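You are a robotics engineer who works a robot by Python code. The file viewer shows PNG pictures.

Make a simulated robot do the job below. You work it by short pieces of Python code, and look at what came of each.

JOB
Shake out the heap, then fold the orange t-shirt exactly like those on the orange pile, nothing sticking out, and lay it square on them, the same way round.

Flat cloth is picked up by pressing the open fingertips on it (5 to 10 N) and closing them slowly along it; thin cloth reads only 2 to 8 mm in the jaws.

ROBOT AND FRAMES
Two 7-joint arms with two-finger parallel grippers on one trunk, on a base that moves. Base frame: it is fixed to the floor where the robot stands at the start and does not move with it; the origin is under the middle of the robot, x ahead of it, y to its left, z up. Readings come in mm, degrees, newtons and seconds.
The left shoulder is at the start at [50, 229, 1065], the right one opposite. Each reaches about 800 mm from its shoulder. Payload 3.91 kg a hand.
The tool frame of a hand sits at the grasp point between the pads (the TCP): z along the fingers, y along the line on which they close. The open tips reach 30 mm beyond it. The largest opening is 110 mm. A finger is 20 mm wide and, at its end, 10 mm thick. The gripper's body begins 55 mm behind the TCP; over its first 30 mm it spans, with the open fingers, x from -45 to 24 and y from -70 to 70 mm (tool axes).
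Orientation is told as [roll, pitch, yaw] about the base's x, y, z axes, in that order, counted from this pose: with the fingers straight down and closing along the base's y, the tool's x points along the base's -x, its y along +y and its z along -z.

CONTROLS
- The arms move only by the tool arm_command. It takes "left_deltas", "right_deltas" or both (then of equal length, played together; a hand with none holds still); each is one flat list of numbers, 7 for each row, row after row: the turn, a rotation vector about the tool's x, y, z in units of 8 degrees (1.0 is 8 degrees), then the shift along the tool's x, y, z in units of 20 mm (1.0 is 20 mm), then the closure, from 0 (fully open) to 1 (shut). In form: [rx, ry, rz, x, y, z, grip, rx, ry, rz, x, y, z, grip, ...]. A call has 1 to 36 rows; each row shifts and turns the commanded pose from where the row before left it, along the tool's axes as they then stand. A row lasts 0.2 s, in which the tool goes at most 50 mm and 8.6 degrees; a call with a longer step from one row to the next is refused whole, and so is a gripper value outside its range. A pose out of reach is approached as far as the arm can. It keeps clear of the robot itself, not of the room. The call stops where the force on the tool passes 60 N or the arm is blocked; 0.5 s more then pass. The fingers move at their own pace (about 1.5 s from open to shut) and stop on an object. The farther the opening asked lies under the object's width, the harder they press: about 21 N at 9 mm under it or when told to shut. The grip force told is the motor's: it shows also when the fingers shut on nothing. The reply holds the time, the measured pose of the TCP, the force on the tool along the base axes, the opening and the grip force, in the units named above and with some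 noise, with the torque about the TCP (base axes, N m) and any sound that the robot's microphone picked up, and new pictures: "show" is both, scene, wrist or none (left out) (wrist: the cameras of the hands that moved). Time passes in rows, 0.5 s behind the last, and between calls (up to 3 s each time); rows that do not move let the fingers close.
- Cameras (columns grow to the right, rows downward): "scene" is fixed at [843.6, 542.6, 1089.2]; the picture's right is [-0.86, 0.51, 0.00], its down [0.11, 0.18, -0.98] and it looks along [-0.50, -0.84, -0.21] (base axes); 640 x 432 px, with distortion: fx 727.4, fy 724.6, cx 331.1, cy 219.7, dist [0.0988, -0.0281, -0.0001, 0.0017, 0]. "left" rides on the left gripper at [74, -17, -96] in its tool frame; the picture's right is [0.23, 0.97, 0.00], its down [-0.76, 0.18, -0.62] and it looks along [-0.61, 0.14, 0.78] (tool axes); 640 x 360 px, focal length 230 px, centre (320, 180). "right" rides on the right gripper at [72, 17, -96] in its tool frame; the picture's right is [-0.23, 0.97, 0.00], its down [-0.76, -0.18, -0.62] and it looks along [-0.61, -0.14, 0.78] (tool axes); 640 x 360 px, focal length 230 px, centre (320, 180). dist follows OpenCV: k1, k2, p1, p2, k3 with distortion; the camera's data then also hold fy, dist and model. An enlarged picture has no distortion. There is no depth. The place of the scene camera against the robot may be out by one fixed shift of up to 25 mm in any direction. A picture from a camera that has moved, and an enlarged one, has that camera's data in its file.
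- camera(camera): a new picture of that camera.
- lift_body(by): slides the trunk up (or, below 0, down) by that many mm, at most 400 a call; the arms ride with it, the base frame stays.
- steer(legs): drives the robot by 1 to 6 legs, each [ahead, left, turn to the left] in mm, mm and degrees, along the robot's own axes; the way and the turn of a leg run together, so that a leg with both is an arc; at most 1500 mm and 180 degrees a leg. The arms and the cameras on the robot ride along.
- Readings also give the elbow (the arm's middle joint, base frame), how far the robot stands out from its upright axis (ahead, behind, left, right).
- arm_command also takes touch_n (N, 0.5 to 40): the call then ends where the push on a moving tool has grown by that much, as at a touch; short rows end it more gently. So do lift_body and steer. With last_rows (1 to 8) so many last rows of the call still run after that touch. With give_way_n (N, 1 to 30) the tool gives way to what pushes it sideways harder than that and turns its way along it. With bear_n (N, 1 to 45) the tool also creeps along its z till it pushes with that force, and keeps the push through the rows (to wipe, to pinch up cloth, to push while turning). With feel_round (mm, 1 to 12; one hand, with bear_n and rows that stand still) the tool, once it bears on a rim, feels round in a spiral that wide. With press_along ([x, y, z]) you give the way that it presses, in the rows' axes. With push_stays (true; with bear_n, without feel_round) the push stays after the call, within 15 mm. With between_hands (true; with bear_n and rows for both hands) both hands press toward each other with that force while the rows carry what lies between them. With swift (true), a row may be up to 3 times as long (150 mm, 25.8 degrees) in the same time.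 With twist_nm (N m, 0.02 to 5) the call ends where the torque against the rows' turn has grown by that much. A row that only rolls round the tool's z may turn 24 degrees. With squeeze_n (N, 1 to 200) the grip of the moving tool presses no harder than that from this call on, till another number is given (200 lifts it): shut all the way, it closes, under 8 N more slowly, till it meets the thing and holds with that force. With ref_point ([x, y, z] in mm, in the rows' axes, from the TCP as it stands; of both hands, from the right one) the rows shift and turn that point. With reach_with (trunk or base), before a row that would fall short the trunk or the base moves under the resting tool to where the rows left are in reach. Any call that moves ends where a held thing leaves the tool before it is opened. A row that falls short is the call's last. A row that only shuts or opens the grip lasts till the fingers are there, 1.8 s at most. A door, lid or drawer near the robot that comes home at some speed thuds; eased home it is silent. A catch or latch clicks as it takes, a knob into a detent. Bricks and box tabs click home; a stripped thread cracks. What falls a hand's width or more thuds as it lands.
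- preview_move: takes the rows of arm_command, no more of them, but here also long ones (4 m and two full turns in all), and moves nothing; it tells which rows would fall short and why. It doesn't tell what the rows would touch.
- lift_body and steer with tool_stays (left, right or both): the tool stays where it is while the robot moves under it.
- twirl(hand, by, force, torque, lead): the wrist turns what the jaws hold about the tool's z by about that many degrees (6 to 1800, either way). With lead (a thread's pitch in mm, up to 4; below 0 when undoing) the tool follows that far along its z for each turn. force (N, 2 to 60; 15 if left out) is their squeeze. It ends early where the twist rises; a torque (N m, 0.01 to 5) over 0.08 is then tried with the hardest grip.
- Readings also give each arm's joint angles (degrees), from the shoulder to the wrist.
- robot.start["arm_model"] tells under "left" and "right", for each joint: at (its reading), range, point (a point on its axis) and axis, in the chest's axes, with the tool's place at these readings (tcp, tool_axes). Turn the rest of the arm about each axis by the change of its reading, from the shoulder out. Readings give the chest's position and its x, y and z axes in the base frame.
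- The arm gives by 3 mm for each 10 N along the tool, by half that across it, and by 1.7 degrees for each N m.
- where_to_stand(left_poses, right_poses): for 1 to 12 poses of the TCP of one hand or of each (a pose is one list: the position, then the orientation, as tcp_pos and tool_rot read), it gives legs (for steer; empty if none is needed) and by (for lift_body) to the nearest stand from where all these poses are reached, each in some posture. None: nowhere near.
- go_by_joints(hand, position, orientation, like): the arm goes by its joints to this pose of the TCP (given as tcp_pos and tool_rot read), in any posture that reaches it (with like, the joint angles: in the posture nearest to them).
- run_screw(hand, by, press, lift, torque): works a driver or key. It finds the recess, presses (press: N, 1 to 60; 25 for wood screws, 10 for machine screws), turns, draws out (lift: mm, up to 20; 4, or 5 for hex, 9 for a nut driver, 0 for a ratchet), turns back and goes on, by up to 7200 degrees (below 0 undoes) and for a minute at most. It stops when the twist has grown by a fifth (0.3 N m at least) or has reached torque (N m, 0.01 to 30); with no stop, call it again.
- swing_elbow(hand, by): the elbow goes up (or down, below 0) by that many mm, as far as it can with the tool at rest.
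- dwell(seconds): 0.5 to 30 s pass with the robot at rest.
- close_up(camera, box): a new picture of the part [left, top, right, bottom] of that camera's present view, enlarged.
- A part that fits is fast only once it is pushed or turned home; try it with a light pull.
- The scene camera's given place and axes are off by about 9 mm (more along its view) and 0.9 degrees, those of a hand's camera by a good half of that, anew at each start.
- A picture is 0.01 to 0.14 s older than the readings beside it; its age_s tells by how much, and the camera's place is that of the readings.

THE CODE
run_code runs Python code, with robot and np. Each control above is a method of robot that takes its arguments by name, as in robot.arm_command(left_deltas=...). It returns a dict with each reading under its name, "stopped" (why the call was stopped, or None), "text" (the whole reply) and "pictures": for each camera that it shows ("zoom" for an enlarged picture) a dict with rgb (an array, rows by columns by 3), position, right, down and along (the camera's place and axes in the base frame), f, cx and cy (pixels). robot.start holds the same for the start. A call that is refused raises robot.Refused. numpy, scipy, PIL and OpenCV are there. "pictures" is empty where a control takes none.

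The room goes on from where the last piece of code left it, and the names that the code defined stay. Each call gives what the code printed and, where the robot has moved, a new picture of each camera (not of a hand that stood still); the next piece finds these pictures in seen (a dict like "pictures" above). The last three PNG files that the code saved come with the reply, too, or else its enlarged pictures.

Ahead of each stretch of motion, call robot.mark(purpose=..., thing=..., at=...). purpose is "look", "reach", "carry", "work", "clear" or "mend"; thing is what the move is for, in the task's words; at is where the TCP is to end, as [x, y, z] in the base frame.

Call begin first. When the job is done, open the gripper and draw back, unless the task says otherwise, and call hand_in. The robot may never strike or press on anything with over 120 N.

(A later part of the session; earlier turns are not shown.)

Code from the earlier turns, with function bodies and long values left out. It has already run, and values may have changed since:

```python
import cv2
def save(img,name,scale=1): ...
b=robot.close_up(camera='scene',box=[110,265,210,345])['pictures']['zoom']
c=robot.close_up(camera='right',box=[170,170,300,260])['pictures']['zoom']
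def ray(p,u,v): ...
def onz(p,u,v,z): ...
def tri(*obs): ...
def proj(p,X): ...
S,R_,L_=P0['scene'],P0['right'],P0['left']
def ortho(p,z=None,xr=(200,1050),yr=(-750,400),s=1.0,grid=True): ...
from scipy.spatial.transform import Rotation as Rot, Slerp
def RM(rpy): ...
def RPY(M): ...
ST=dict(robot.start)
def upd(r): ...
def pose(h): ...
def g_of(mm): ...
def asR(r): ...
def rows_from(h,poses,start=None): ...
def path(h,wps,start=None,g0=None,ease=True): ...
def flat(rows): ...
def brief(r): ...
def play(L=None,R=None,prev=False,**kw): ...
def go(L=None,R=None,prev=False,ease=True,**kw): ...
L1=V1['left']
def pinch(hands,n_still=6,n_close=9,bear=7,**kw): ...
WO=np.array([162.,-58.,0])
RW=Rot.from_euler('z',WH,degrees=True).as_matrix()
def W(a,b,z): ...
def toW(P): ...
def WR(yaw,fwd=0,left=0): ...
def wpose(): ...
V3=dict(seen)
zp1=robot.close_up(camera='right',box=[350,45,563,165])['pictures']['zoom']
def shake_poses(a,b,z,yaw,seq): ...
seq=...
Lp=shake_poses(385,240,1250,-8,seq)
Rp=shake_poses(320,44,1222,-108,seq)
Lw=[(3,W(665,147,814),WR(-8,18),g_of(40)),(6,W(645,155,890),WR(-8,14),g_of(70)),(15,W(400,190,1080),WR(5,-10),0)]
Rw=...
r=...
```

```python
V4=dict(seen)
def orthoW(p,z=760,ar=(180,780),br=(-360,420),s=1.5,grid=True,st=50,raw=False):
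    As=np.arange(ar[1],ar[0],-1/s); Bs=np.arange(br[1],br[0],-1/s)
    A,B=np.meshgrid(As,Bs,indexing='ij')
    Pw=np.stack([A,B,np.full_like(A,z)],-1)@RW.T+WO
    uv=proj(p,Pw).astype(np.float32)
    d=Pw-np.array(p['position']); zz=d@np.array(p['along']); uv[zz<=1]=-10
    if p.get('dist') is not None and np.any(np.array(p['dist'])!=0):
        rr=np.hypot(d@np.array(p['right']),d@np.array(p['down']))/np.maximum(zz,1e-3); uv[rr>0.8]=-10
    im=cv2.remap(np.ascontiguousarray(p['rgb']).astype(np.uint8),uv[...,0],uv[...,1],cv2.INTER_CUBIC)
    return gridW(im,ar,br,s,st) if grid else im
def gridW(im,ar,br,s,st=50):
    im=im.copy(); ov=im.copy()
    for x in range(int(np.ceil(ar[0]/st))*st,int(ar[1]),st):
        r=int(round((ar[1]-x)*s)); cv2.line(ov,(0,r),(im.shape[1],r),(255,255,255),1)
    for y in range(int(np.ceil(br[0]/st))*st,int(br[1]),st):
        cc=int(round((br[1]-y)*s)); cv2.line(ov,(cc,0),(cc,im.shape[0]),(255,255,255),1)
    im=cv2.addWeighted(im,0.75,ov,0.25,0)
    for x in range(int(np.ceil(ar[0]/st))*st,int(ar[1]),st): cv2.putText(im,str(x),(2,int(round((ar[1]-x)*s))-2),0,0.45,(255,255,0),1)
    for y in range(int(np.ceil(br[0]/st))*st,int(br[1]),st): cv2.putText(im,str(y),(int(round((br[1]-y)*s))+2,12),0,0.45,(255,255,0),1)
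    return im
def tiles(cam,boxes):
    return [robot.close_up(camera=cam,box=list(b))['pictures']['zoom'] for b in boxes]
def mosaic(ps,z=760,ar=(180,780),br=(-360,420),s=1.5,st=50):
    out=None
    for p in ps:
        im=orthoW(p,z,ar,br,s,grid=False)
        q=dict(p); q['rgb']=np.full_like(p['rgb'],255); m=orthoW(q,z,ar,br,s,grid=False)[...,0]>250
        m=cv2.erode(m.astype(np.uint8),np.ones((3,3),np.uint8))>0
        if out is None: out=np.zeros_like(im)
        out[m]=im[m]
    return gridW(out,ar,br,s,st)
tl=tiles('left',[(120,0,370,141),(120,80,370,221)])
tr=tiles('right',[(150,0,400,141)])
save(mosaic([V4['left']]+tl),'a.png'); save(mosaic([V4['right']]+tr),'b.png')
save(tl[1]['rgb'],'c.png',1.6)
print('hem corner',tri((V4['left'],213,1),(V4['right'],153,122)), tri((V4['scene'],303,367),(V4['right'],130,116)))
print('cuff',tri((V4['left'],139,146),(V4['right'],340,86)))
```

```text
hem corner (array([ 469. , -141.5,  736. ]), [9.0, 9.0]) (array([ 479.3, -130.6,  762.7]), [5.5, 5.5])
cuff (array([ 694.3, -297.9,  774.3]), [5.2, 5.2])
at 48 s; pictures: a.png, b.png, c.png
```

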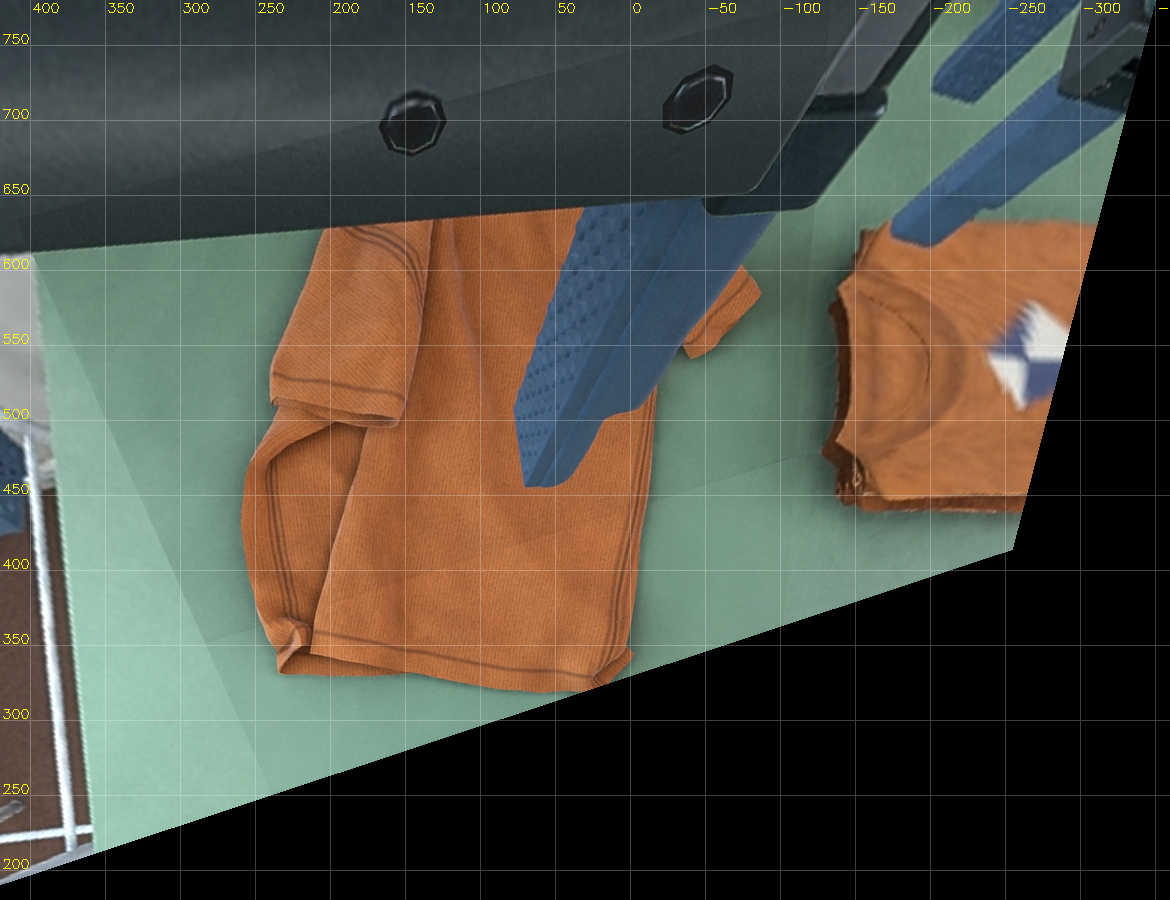

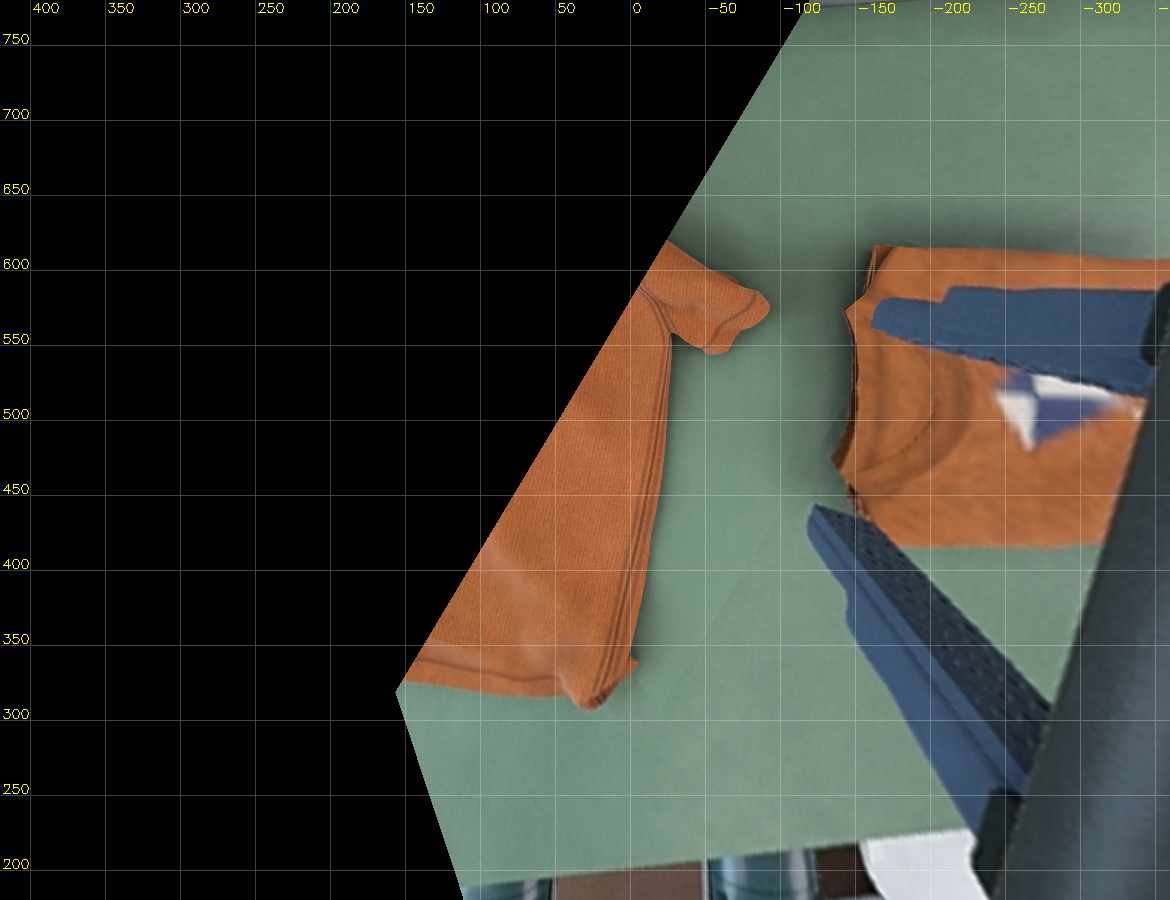

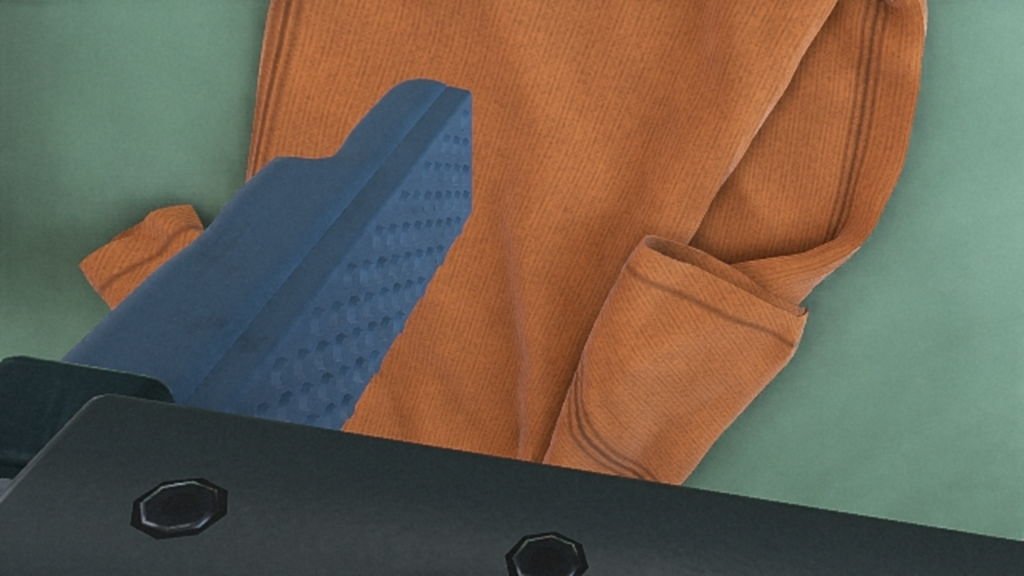

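```python
robot.mark(purpose='reach',thing='orange t-shirt: both shoulders',at=W(640,195,790).tolist())
r=go(L=[(7,W(585,135,975),WR(0,0),0)])
V5=dict(seen)
tl=tiles('left',[(140,0,460,180)])
save(mosaic([V5['left']]+tl,ar=(480,780),br=(-120,300),s=2.5),'a.png'); save(tl[0]['rgb'],'b.png',2)
```

```text
t=49.7 stopped=None
 left [761.9, -90.1, 974.7] [0.1, 0.0, -16.1] F[0.2, -0.1, 0.0] open 109.5 gf 0.0 q[114, 13, -119, 56, -58, 85, -146]
 right [680.6, -279.8, 959.4] [0.1, 0.2, -123.9] F[0.3, -0.1, 0.0] open 54.6 gf 0.0 q[113, 13, -116, 65, -61, 83, -26]
left joints allow a turn about the tool's z of: [30.0, -320.0] |stops so far: 1
at 50 s; pictures: scene, left, a.png, b.png
```

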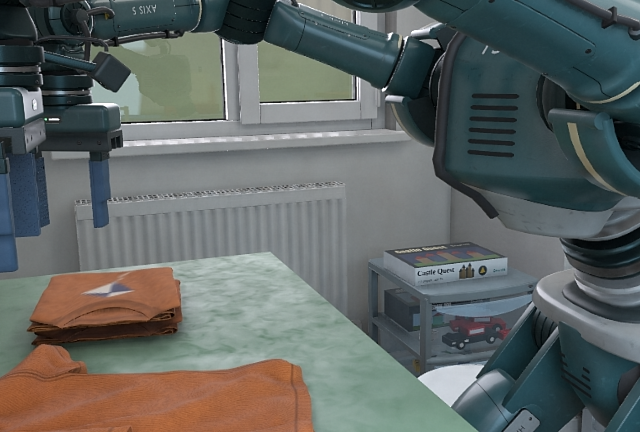

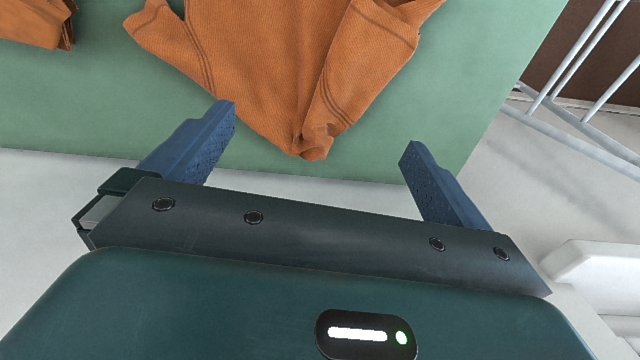

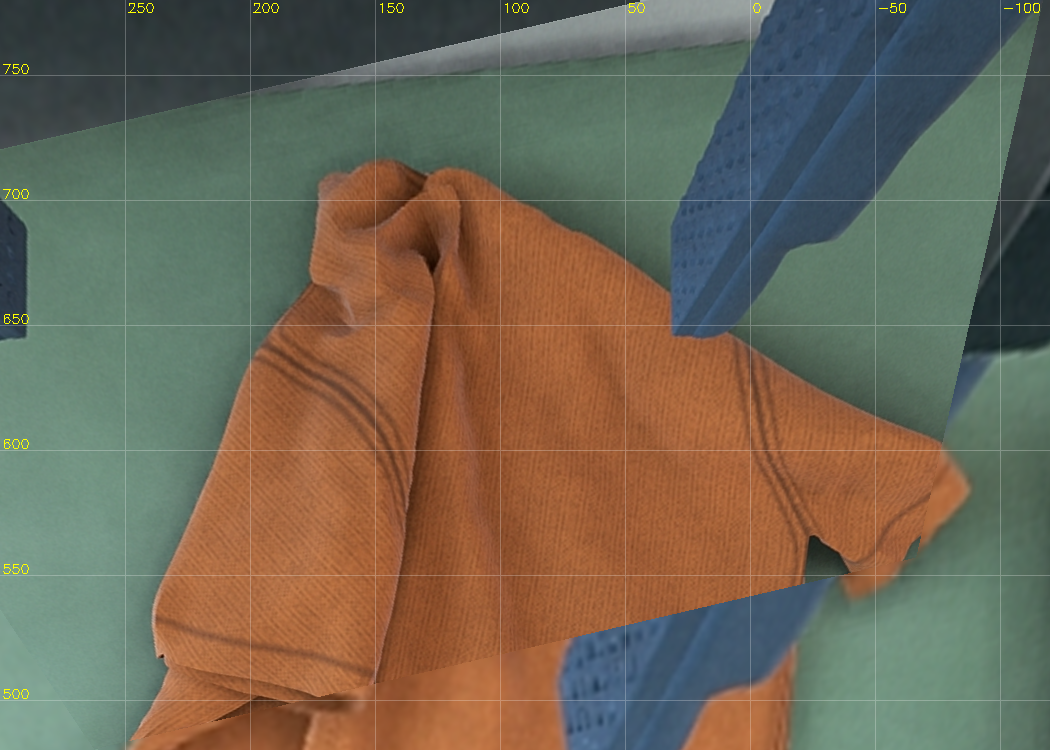

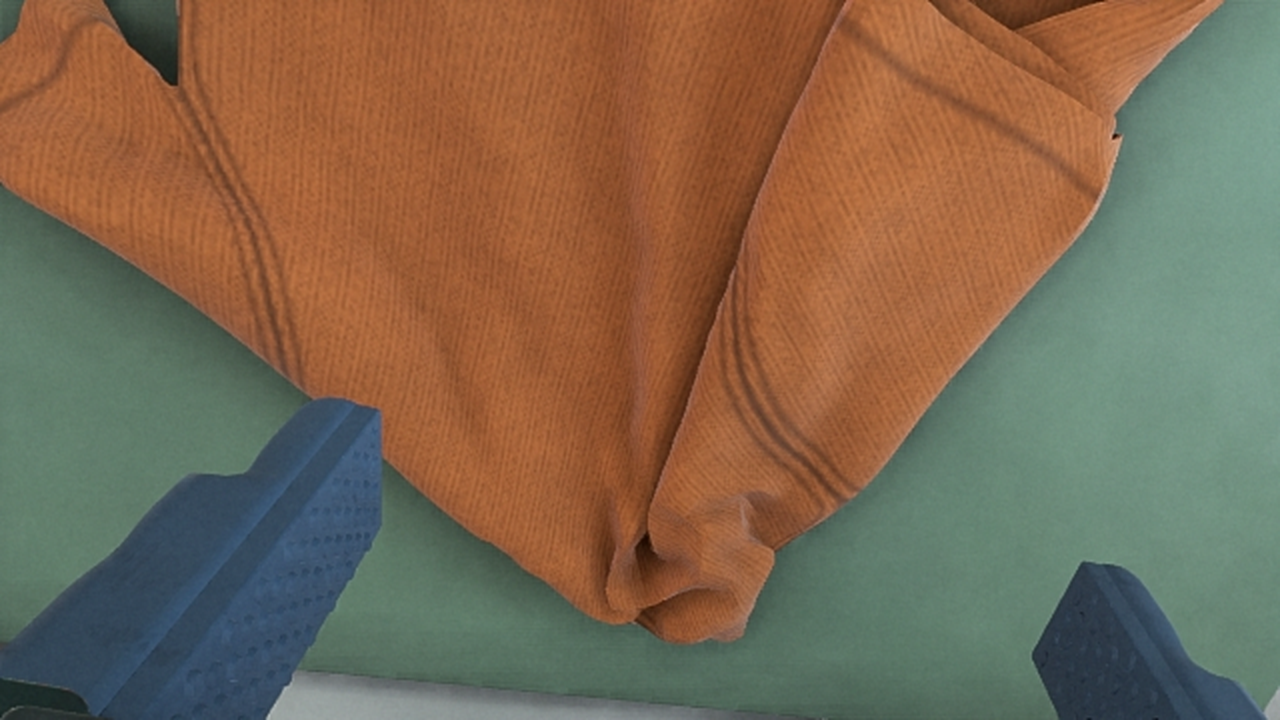

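```python
Lw=[(12,W(350,232,880),WR(88,0,-8),g_of(70))]
Rw=[(12,W(325,12,880),WR(-92,0,8),g_of(70))]
r=go(L=Lw,R=Rw,prev=True)
if 'every row is in reach' in r:
    robot.mark(purpose='reach',thing='orange t-shirt: both hem corners',at=W(350,225,790).tolist())
    r=go(L=Lw,R=Rw)
    V6=dict(seen)
    tl=tiles('left',[(200,0,440,135)]);tr=tiles('right',[(200,0,440,135)])
    save(mosaic([V6['left']]+tl,ar=(280,460),br=(130,300),s=5,st=10),'a.png'); save(mosaic([V6['right']]+tr,ar=(260,440),br=(-50,120),s=5,st=10),'b.png')
    save(np.vstack([tl[0]['rgb'],tr[0]['rgb']]),'c.png',1.5)
```

```text
left_deltas 12 max step 33.7 7.4
right_deltas 12 max step 32.3 1.5
every row is in reach
t=52.6 stopped=None
 left [561.7, 68.4, 879.4] [-0.2, 8.1, 72.3] F[0.0, 0.0, 0.0] open 69.5 gf 0.0 q[121, 62, -125, 127, -78, 69, -34]
 right [477.4, -136.2, 881.1] [-0.4, 7.5, -108.1] F[0.2, -0.1, 0.0] open 71.1 gf 0.0 q[118, 14, -115, 118, -73, 55, 7]
left joints allow a turn about the tool's z of: [130.0, -210.0] |right joints allow a turn about the tool's z of: [230.0, -180.0] |stops so far: 1
at 53 s; pictures: scene, right, left, a.png, b.png, c.png
```

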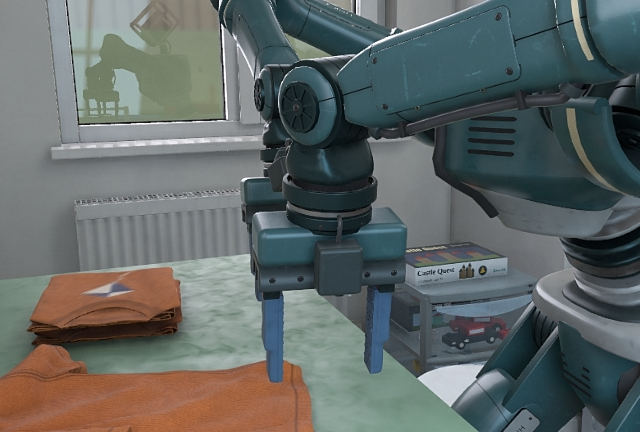

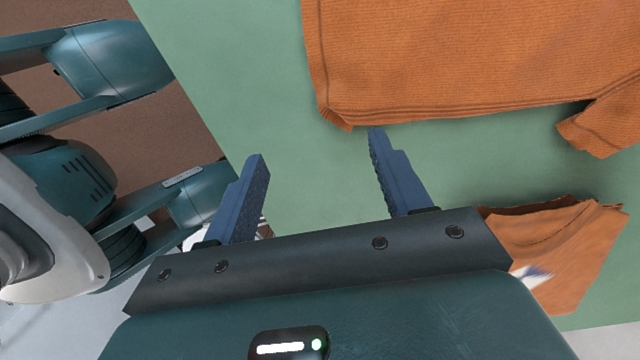

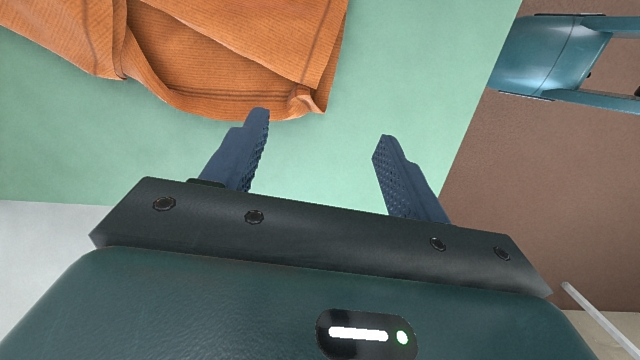

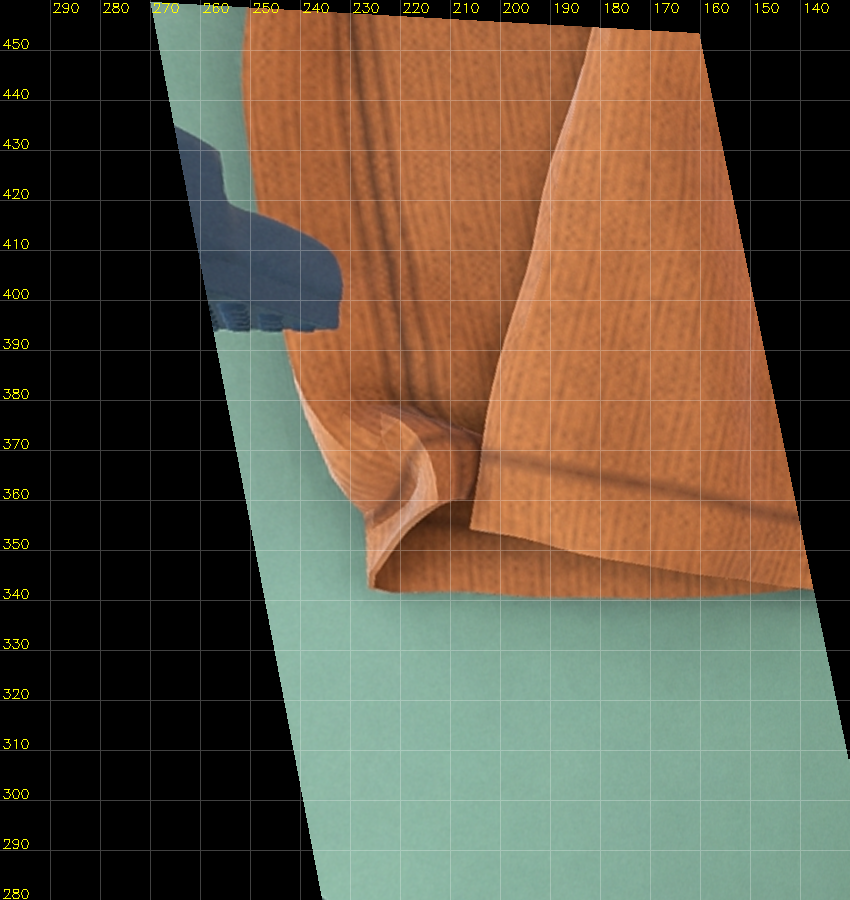

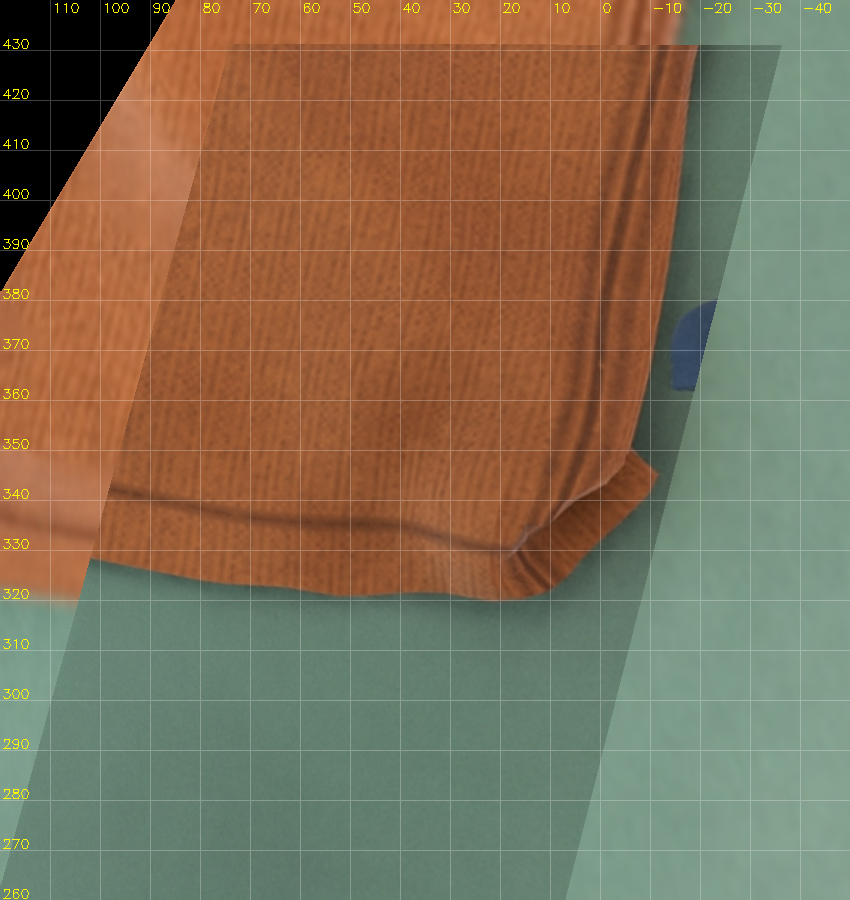

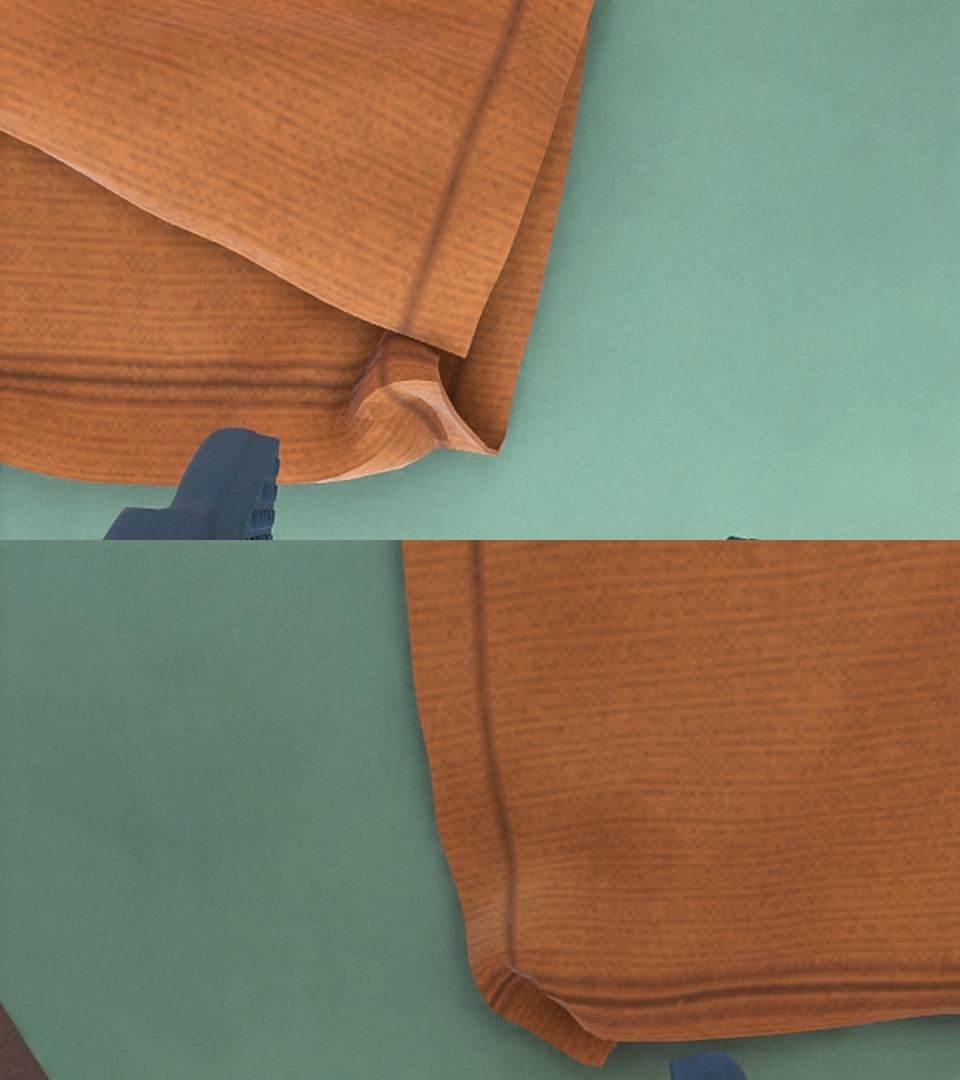

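```python
def tips(h,p,zs=(30,)):
    t,M=pose(h); o=ST[h+'_opening']/2; out=[]
    for sy in(-1,1):
        for z in zs:
            for x,y in((10,o),(-10,o),(-10,o+10),(10,o+10)):
                out.append(proj(p,t+M@np.array([x,sy*y,z])))
    return np.array(out)
def drawtips(h,p,sc=2):
    im=cv2.resize(np.ascontiguousarray(p['rgb']).astype(np.uint8),None,fx=sc,fy=sc,interpolation=cv2.INTER_CUBIC)
    T=tips(h,p,(30,0))
    for k in range(0,len(T),4):
        cv2.polylines(im,[(T[k:k+4]*sc).round().astype(np.int32)],True,(255,255,0),1)
    return im
fl=tiles('left',[(190,80,460,232)])[0];fr=tiles('right',[(180,100,450,252)])[0]
save(drawtips('left',fl),'a.png');save(drawtips('right',fr),'b.png')
for h in('left','right'):
    t,M=pose(h);p=V6[h]; print(h,(M.T@(p['position']-t)).round(1),(M.T@p['along']).round(3))
print(tips('left',fl).round(1)*2);print(tips('right',fr).round(1)*2)
```

```text
left [ 135.3 -165.  -172.4] [-0.27  -0.6    0.753]
right [  14.2  272.  -175.6] [-0.642 -0.294  0.708]
[[357.4 209.8]
 [344.8 345.2]
 [269.  330.4]
 [274.8 192.2]
 [887.4 322. ]
 [834.4 440. ]
 [899.8 452.8]
 [957.8 336.8]]
[[ 382.6  217.4]
 [ 436.2  337. ]
 [ 370.6  349.6]
 [ 312.   232.2]
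 [ 928.   102.6]
 [ 940.   240. ]
 [1016.4  225.2]
 [1011.4   85. ]]
at 53 s; pictures: a.png, b.png
```

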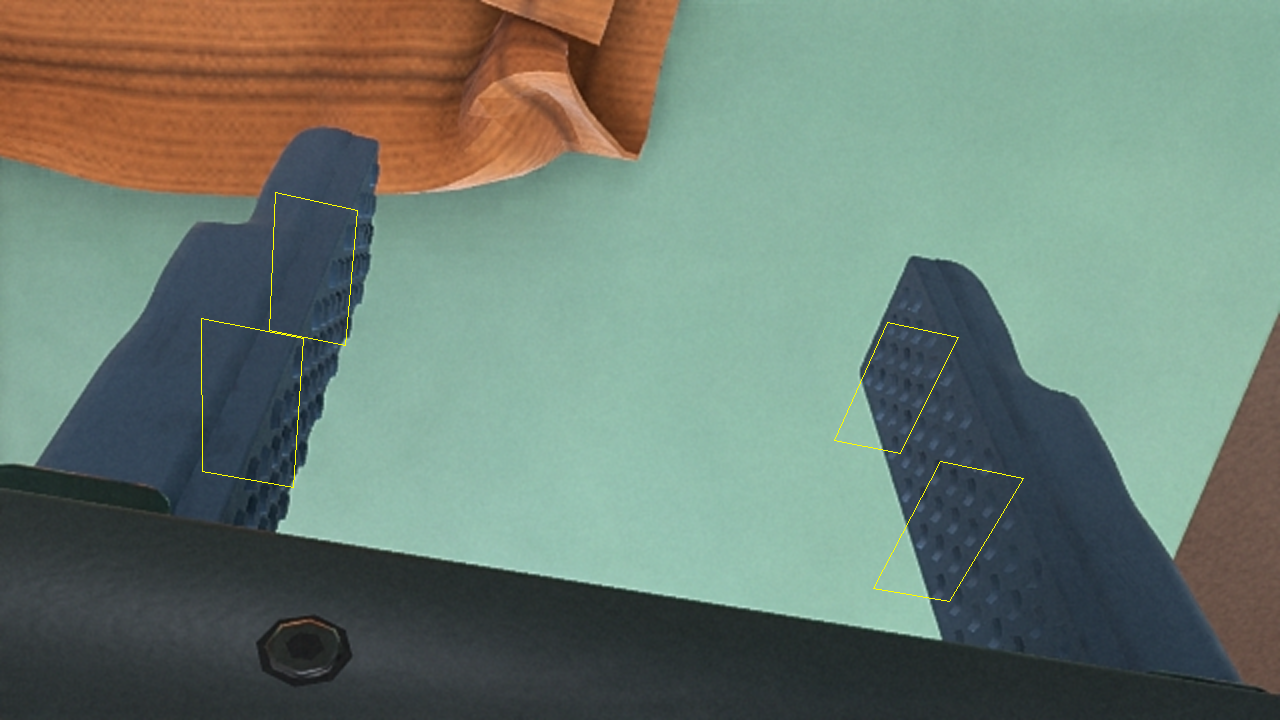

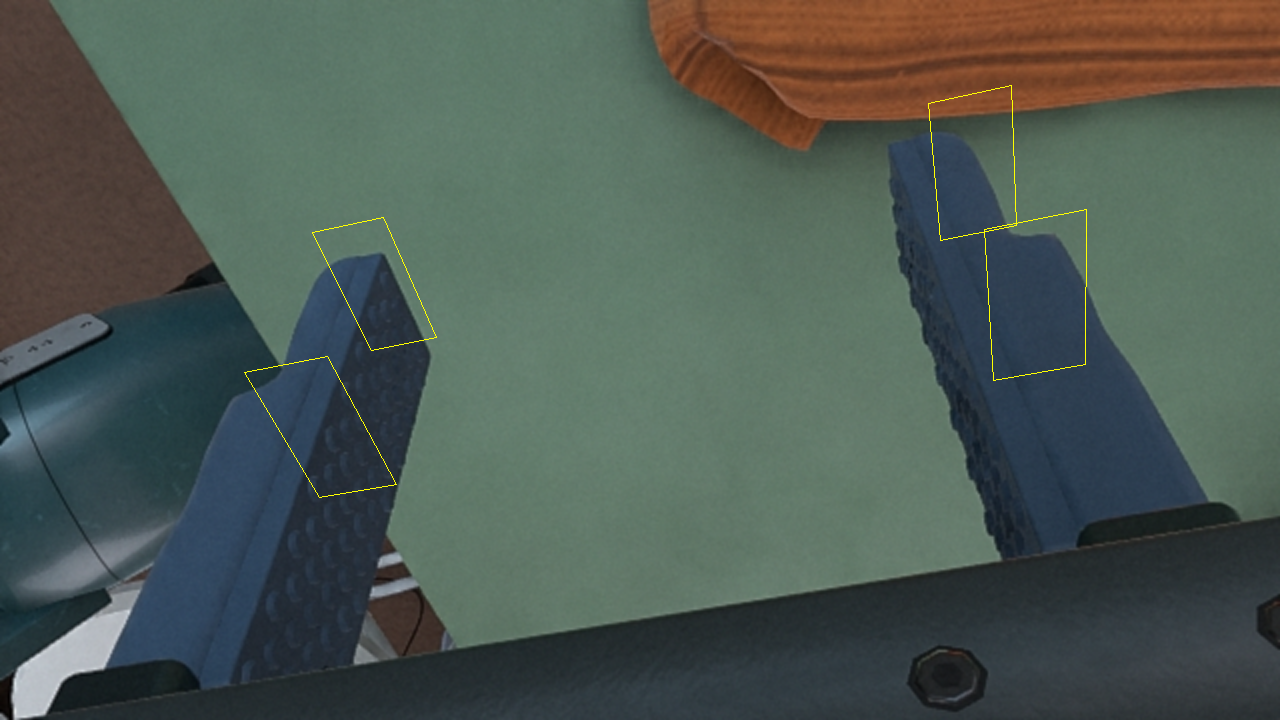

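```python
V5=dict(V6); V6=dict(seen)
cand=[('NR',R_,48,109),('NL',R_,563,81),('NR',S,270,252),('NL',L1,459,11),('FR',V3['right'],578,127),('NR',V3['right'],388,213),('FR',V3['left'],94,173),('FR',V4['right'],552,200),
('FL',V5['left'],457,185),('K',V3['right'],455,116),('K',V4['right'],355,197),('K',V4['left'],16,88),('K',V6['right'],527,272),('K',V3['left'],104,90),('C1',V4['left'],96,53),('C1',V4['right'],284,161),('C1',V3['right'],415,83),('C1',V6['right'],492,215)]
ims=[]
for n,p,u,v in cand:
    M=np.array([[1/8,0,u-15],[0,1/8,v-15]],float)
    im=cv2.warpAffine(np.ascontiguousarray(p['rgb']).astype(np.uint8),M,(240,240),flags=cv2.INTER_CUBIC|cv2.WARP_INVERSE_MAP)
    cv2.drawMarker(im,(120,120),(255,0,0),cv2.MARKER_CROSS,12,1); cv2.putText(im,'%d %s'%(len(ims),n),(3,14),0,0.5,(255,255,0),1); ims.append(im)
save(np.vstack([np.hstack(ims[i*6:i*6+6]) for i in range(3)]),'a.png')
```

```text
at 53 s; pictures: a.png
```

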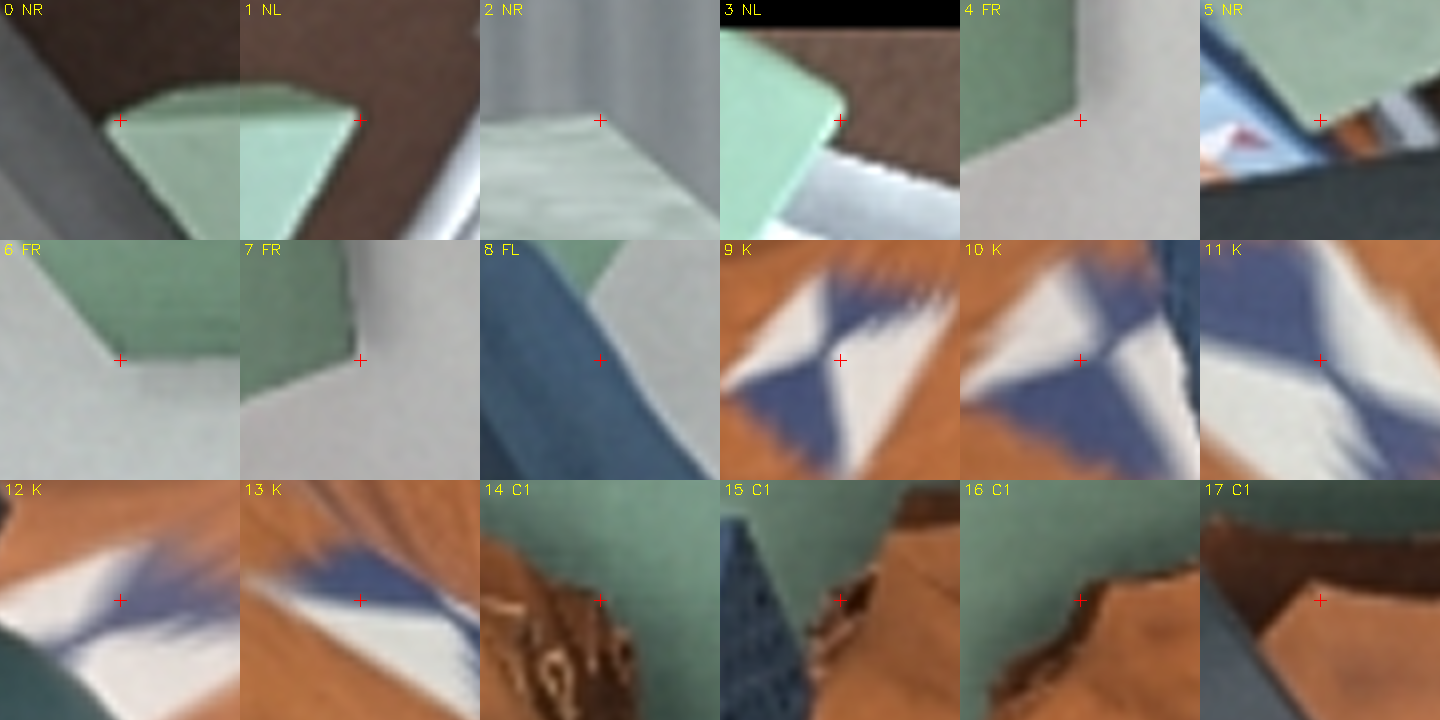

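```python
from scipy.optimize import least_squares
def camframe(p): return np.array([p['right'],p['down'],p['along']]).T
def corr(p,d):
    C=camframe(p); q=dict(p); q['position']=np.array(p['position'])+C@d[:3]
    C2=C@Rot.from_rotvec(d[3:],degrees=True).as_matrix(); q['right'],q['down'],q['along']=C2.T; return q
OBS=[('NR','right',R_,46.1,109.9),('NL','right',R_,562.8,79.8),('NR','scene',S,270.4,251.3),('NL','left',L1,459.9,8.5),('FR','right',V3['right'],577.8,125.3),('NR','right',V3['right'],387,215),
('FR','left',V3['left'],93.8,172.8),('FR','right',V4['right'],551.8,200),('K','right',V3['right'],453,114.9),('K','right',V4['right'],358.4,196),('K','left',V4['left'],17.3,89.5),('K','right',V6['right'],522.3,276.4),('K','left',V3['left'],114.6,91.9),
('K','scene',b,90/1.5,222/1.5),('K','right',c,470/1.5,350/1.5)]
TIP=[]
for h,p,pts in(('left',fl,[((10,-1),378,140),((10,1),913,257),((-10,1),861,372)]),('right',fr,[((10,-1),383,254),((-10,-1),431,354),((10,1),889,146)])):
    t,M=pose(h);o=ST[h+'_opening']/2
    for (x,sy),u,v in pts: TIP.append((h,p,t.copy(),M.copy(),x,sy*o,u/2,v/2))
def unpack(x):
    D={'left':x[0:6],'right':x[6:12],'scene':x[12:18]}; zt=x[18]
    Lm={'NR':np.r_[x[19:21],zt],'NL':np.r_[x[21:23],zt],'FR':np.r_[x[23:25],zt],'K':x[25:28]}
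    return D,Lm,x[28],x[29]
def res(x):
    D,Lm,wid,dy=unpack(x); R=[]
    for n,cam,p,u,v in OBS:
        q=corr(p,D[cam]); o,d=ray(q,u,v); e=Lm[n]-o; e=e-d*(e@d); R+=list(e/2.5)
    for h,p,t,M,xx,y,u,v in TIP:
        q=corr(p,D[h]); o,d=ray(q,u,v); e=t+M@np.array([xx*wid,y+np.sign(y)*dy,30])-o; e=e-d*(e@d); R+=list(e/0.6)
    for k in('left','right'): R+=list(D[k][:3]/5)+list(D[k][3:]/0.5)
    R+=list(D['scene'][:3]/14)+list(D['scene'][3:]/0.7)+[(wid-0.92)/0.1,dy/1.0]
    R+=[(Lm['NL']-Lm['NR'])@(Lm['FR']-Lm['NR'])/900/2]
    return np.array(R)
x0=np.r_[np.zeros(18),755,277,-660,441,226,820,-750,610,-440,795,0.9,0]
sol=least_squares(res,x0); CAL,LM,wid,dy=unpack(sol.x)
print({k:v.round(2) for k,v in CAL.items()},{k:v.round(1) for k,v in LM.items()},wid,dy)
print(np.round(sol.fun[:63].reshape(-1,3),1).tolist())
print({k:toW(v).round(1) for k,v in LM.items()})
print(np.sqrt(np.diag(np.linalg.inv(sol.jac.T@sol.jac))).round(1))
```

```text
{'left': array([-1.68,  8.58,  2.24, -0.02, -0.6 ,  0.24]), 'right': array([ 0.28, -1.51, -7.54,  0.56,  0.83,  0.28]), 'scene': array([ 3.54, -5.34,  3.94, -0.02,  0.13,  0.2 ])} {'NR': array([ 271.4, -637.6,  757.3]), 'NL': array([428.8, 233. , 757.3]), 'FR': array([ 823.8, -735.6,  757.3]), 'K': array([ 606.7, -440.4,  789.3])} 0.9180714063804066 -0.3638176051960744
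[[0.4, 0.4, -0.5], [-0.0, -0.4, -0.4], [0.1, 0.0, -0.2], [-0.7, 0.6, 0.3], [-0.3, -0.1, 0.0], [0.4, 0.5, -0.7], [0.2, -0.5, 0.7], [-0.1, -0.5, 0.8], [0.4, -0.2, 0.2], [0.2, -0.4, 0.2], [-0.5, -0.2, 0.1], [0.6, 0.2, -0.1], [-0.4, 0.6, -0.6], [-0.2, -0.0, 0.3], [-0.1, 0.0, -0.1], [-0.3, 0.6, 0.1], [0.4, -0.1, -0.2], [0.1, 0.0, -0.0], [0.0, 0.4, -0.1], [-0.7, 0.0, 0.3], [0.4, -0.2, 0.1]]
{'NR': array([ 264.9, -527. ,  757.3]), 'NL': array([176.3, 353.2, 757.3]), 'FR': array([ 822.9, -469. ,  757.3]), 'K': array([ 532.9, -245. ,  789.3])}
[ 0.7  1.   2.5  0.3  0.2  0.3  0.6  0.7  2.5  0.2  0.2  0.2  9.9  9.4
 11.7  0.4  0.4  0.6  4.2  2.8  4.7  2.5  3.5  3.4  5.6  1.8  2.5  3.2
  0.   0.6]
at 53 s; pictures: none, as the robot has not moved
```

```python
ZT=757
def C(cam,p): return corr(p,CAL[cam])
def shot(cam,boxes=()):
    ps=[C(cam,robot.camera(camera=cam)['pictures'][cam])]
    return ps+[C(cam,p) for p in tiles(cam,boxes)]
def wz(p,u,v,z=762): return toW(onz(p,u,v,z)).round(1)
tl=[C('left',p) for p in tl]; tr=[C('right',p) for p in tr]
v4l=C('left',V4['left']); v4r=C('right',V4['right'])
A=mosaic(tl,z=765,ar=(300,420),br=(170,290),s=5,st=10);B=mosaic([v4l],z=765,ar=(300,420),br=(170,290),s=5,st=10)
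A2=mosaic(tr,z=765,ar=(280,400),br=(-30,90),s=5,st=10);B2=mosaic([v4r],z=765,ar=(280,400),br=(-30,90),s=5,st=10)
save(np.vstack([np.hstack([A,B]),np.hstack([A2,B2])]),'a.png')
wpose()
```

```text
left [349.4 231.7 879.4] z-axis [-0.   -0.14 -0.99] yaw 88.3
right [324.7  11.8 881.1] z-axis [-0.    0.13 -0.99] yaw -92.1
at 53 s; pictures: a.png
```

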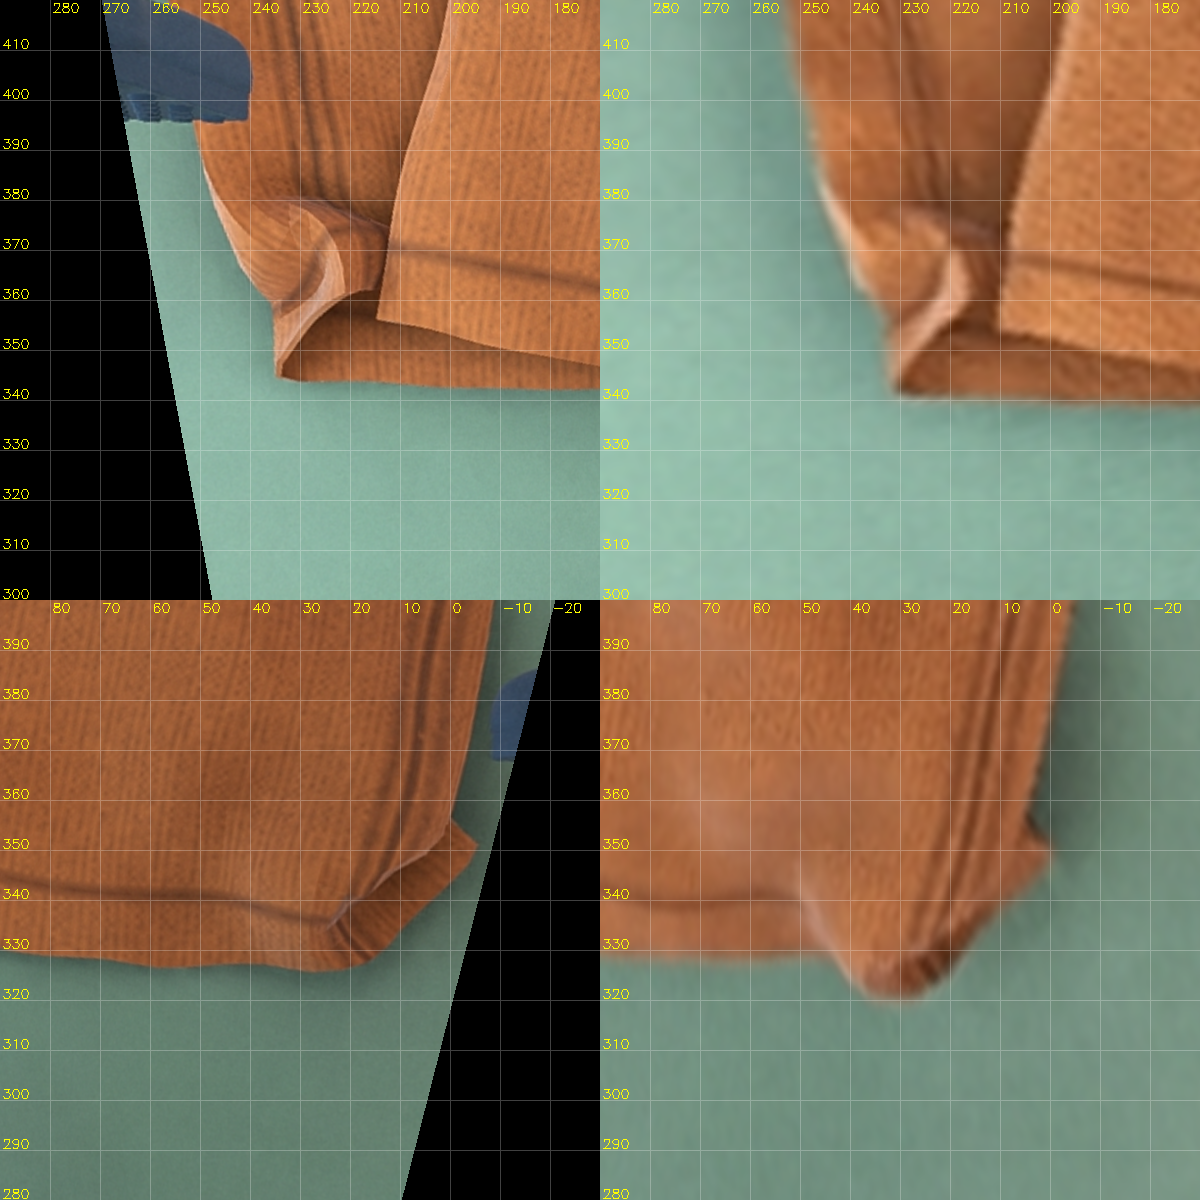

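```python
def tipto(a,b,z,M): return W(a,b,z)-30*M[:,2]
ML=WR(90,0,-6);MR=WR(-92,0,6)
Lw=[(5,tipto(365,225,790,ML),ML,g_of(40)),(8,tipto(365,225,768,ML),ML,g_of(40))]
Rw=[(5,tipto(336,22,790,MR),MR,g_of(40)),(8,tipto(336,22,768,MR),MR,g_of(40))]
r=go(L=Lw,R=Rw,prev=True)
if 'every row is in reach' in r:
    r=go(L=Lw,R=Rw)
    a1=shot('left',[(220,50,440,174)]);a2=shot('right',[(210,60,430,184)])
    save(np.vstack([a1[1]['rgb'],a2[1]['rgb']]),'a.png',1.5)
```

```text
left_deltas 8 max step 16.2 0.5
right_deltas 8 max step 16.5 0.3
every row is in reach
t=54.7 stopped=None
 left [575.8, 60.3, 798.7] [-0.1, 6.0, 73.9] F[0.4, 0.1, 0.2] open 40.1 gf 0.1 q[104, 58, -122, 122, -92, 63, -29]
 right [489.9, -132.2, 798.3] [0.1, 6.5, -107.9] F[-0.3, -0.3, 2.7] open 40.3 gf 0.1 q[109, 8, -124, 113, -84, 49, 11]
left joints allow a turn about the tool's z of: [140.0, -200.0] |right joints allow a turn about the tool's z of: [200.0, -180.0] |stops so far: 1
at 55 s; pictures: scene, right, left, a.png
```

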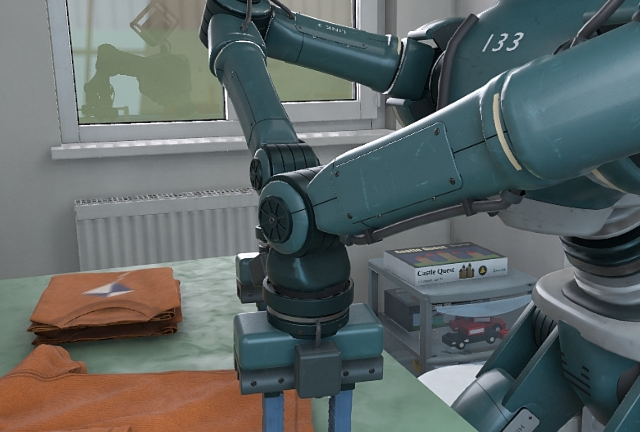

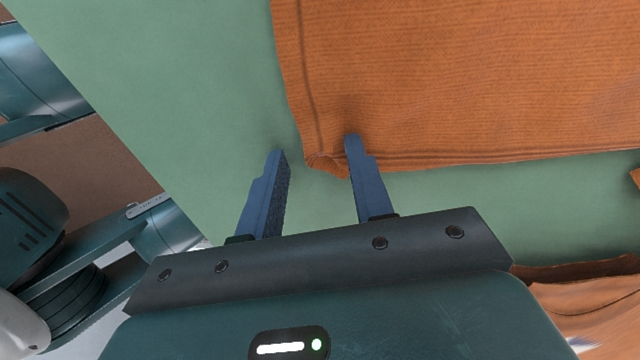

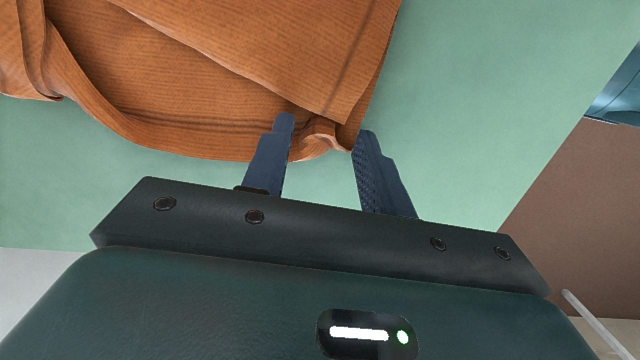

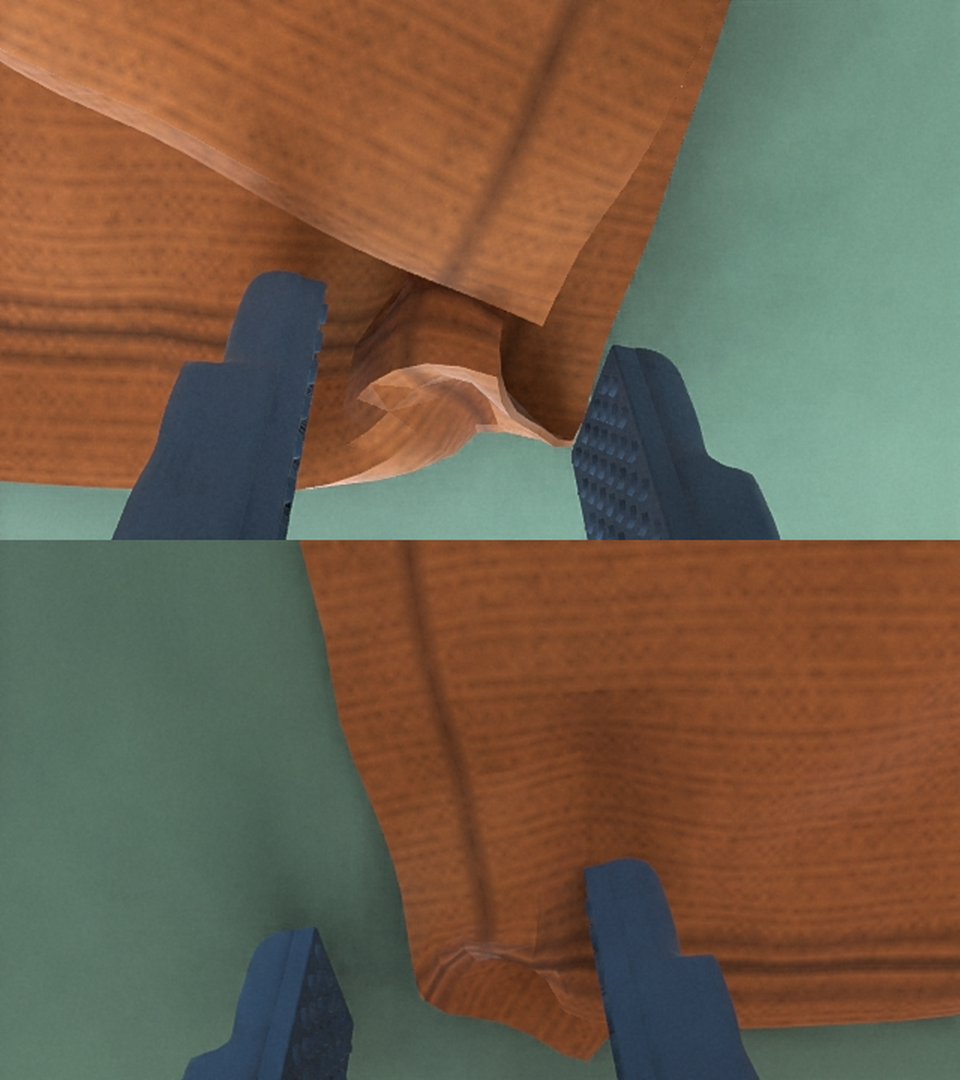

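```python
pl,Ml=pose('left');pr,Mr=pose('right')
Lw=[(3,pl+RW@np.array([0,-2,-6.5]),Ml,g_of(40)),(4,None,None,g_of(40)),(13,None,None,1),(17,None,None,1)]
Rw=[(4,pr,Mr,g_of(40)),(13,None,None,1),(17,None,None,1)]
r=go(L=Lw,R=Rw)
a1=shot('left',[(220,50,440,174)]);a2=shot('right',[(210,60,430,184)])
save(np.vstack([a1[1]['rgb'],a2[1]['rgb']]),'a.png',1.5)
```

```text
t=65.1 stopped=None
 left [575.2, 58.6, 792.2] [-0.2, 6.0, 73.8] F[0.0, -0.3, 0.2] open 2.6 gf 20.7 q[103, 57, -123, 122, -93, 62, -29]
 right [491.4, -132.2, 798.4] [-0.1, 6.5, -108.0] F[0.6, -0.2, 2.8] open 2.7 gf 20.9 q[109, 8, -123, 113, -84, 49, 11]
left joints allow a turn about the tool's z of: [140.0, -200.0] |right joints allow a turn about the tool's z of: [200.0, -180.0] |stops so far: 1
at 65 s; pictures: scene, right, left, a.png
```

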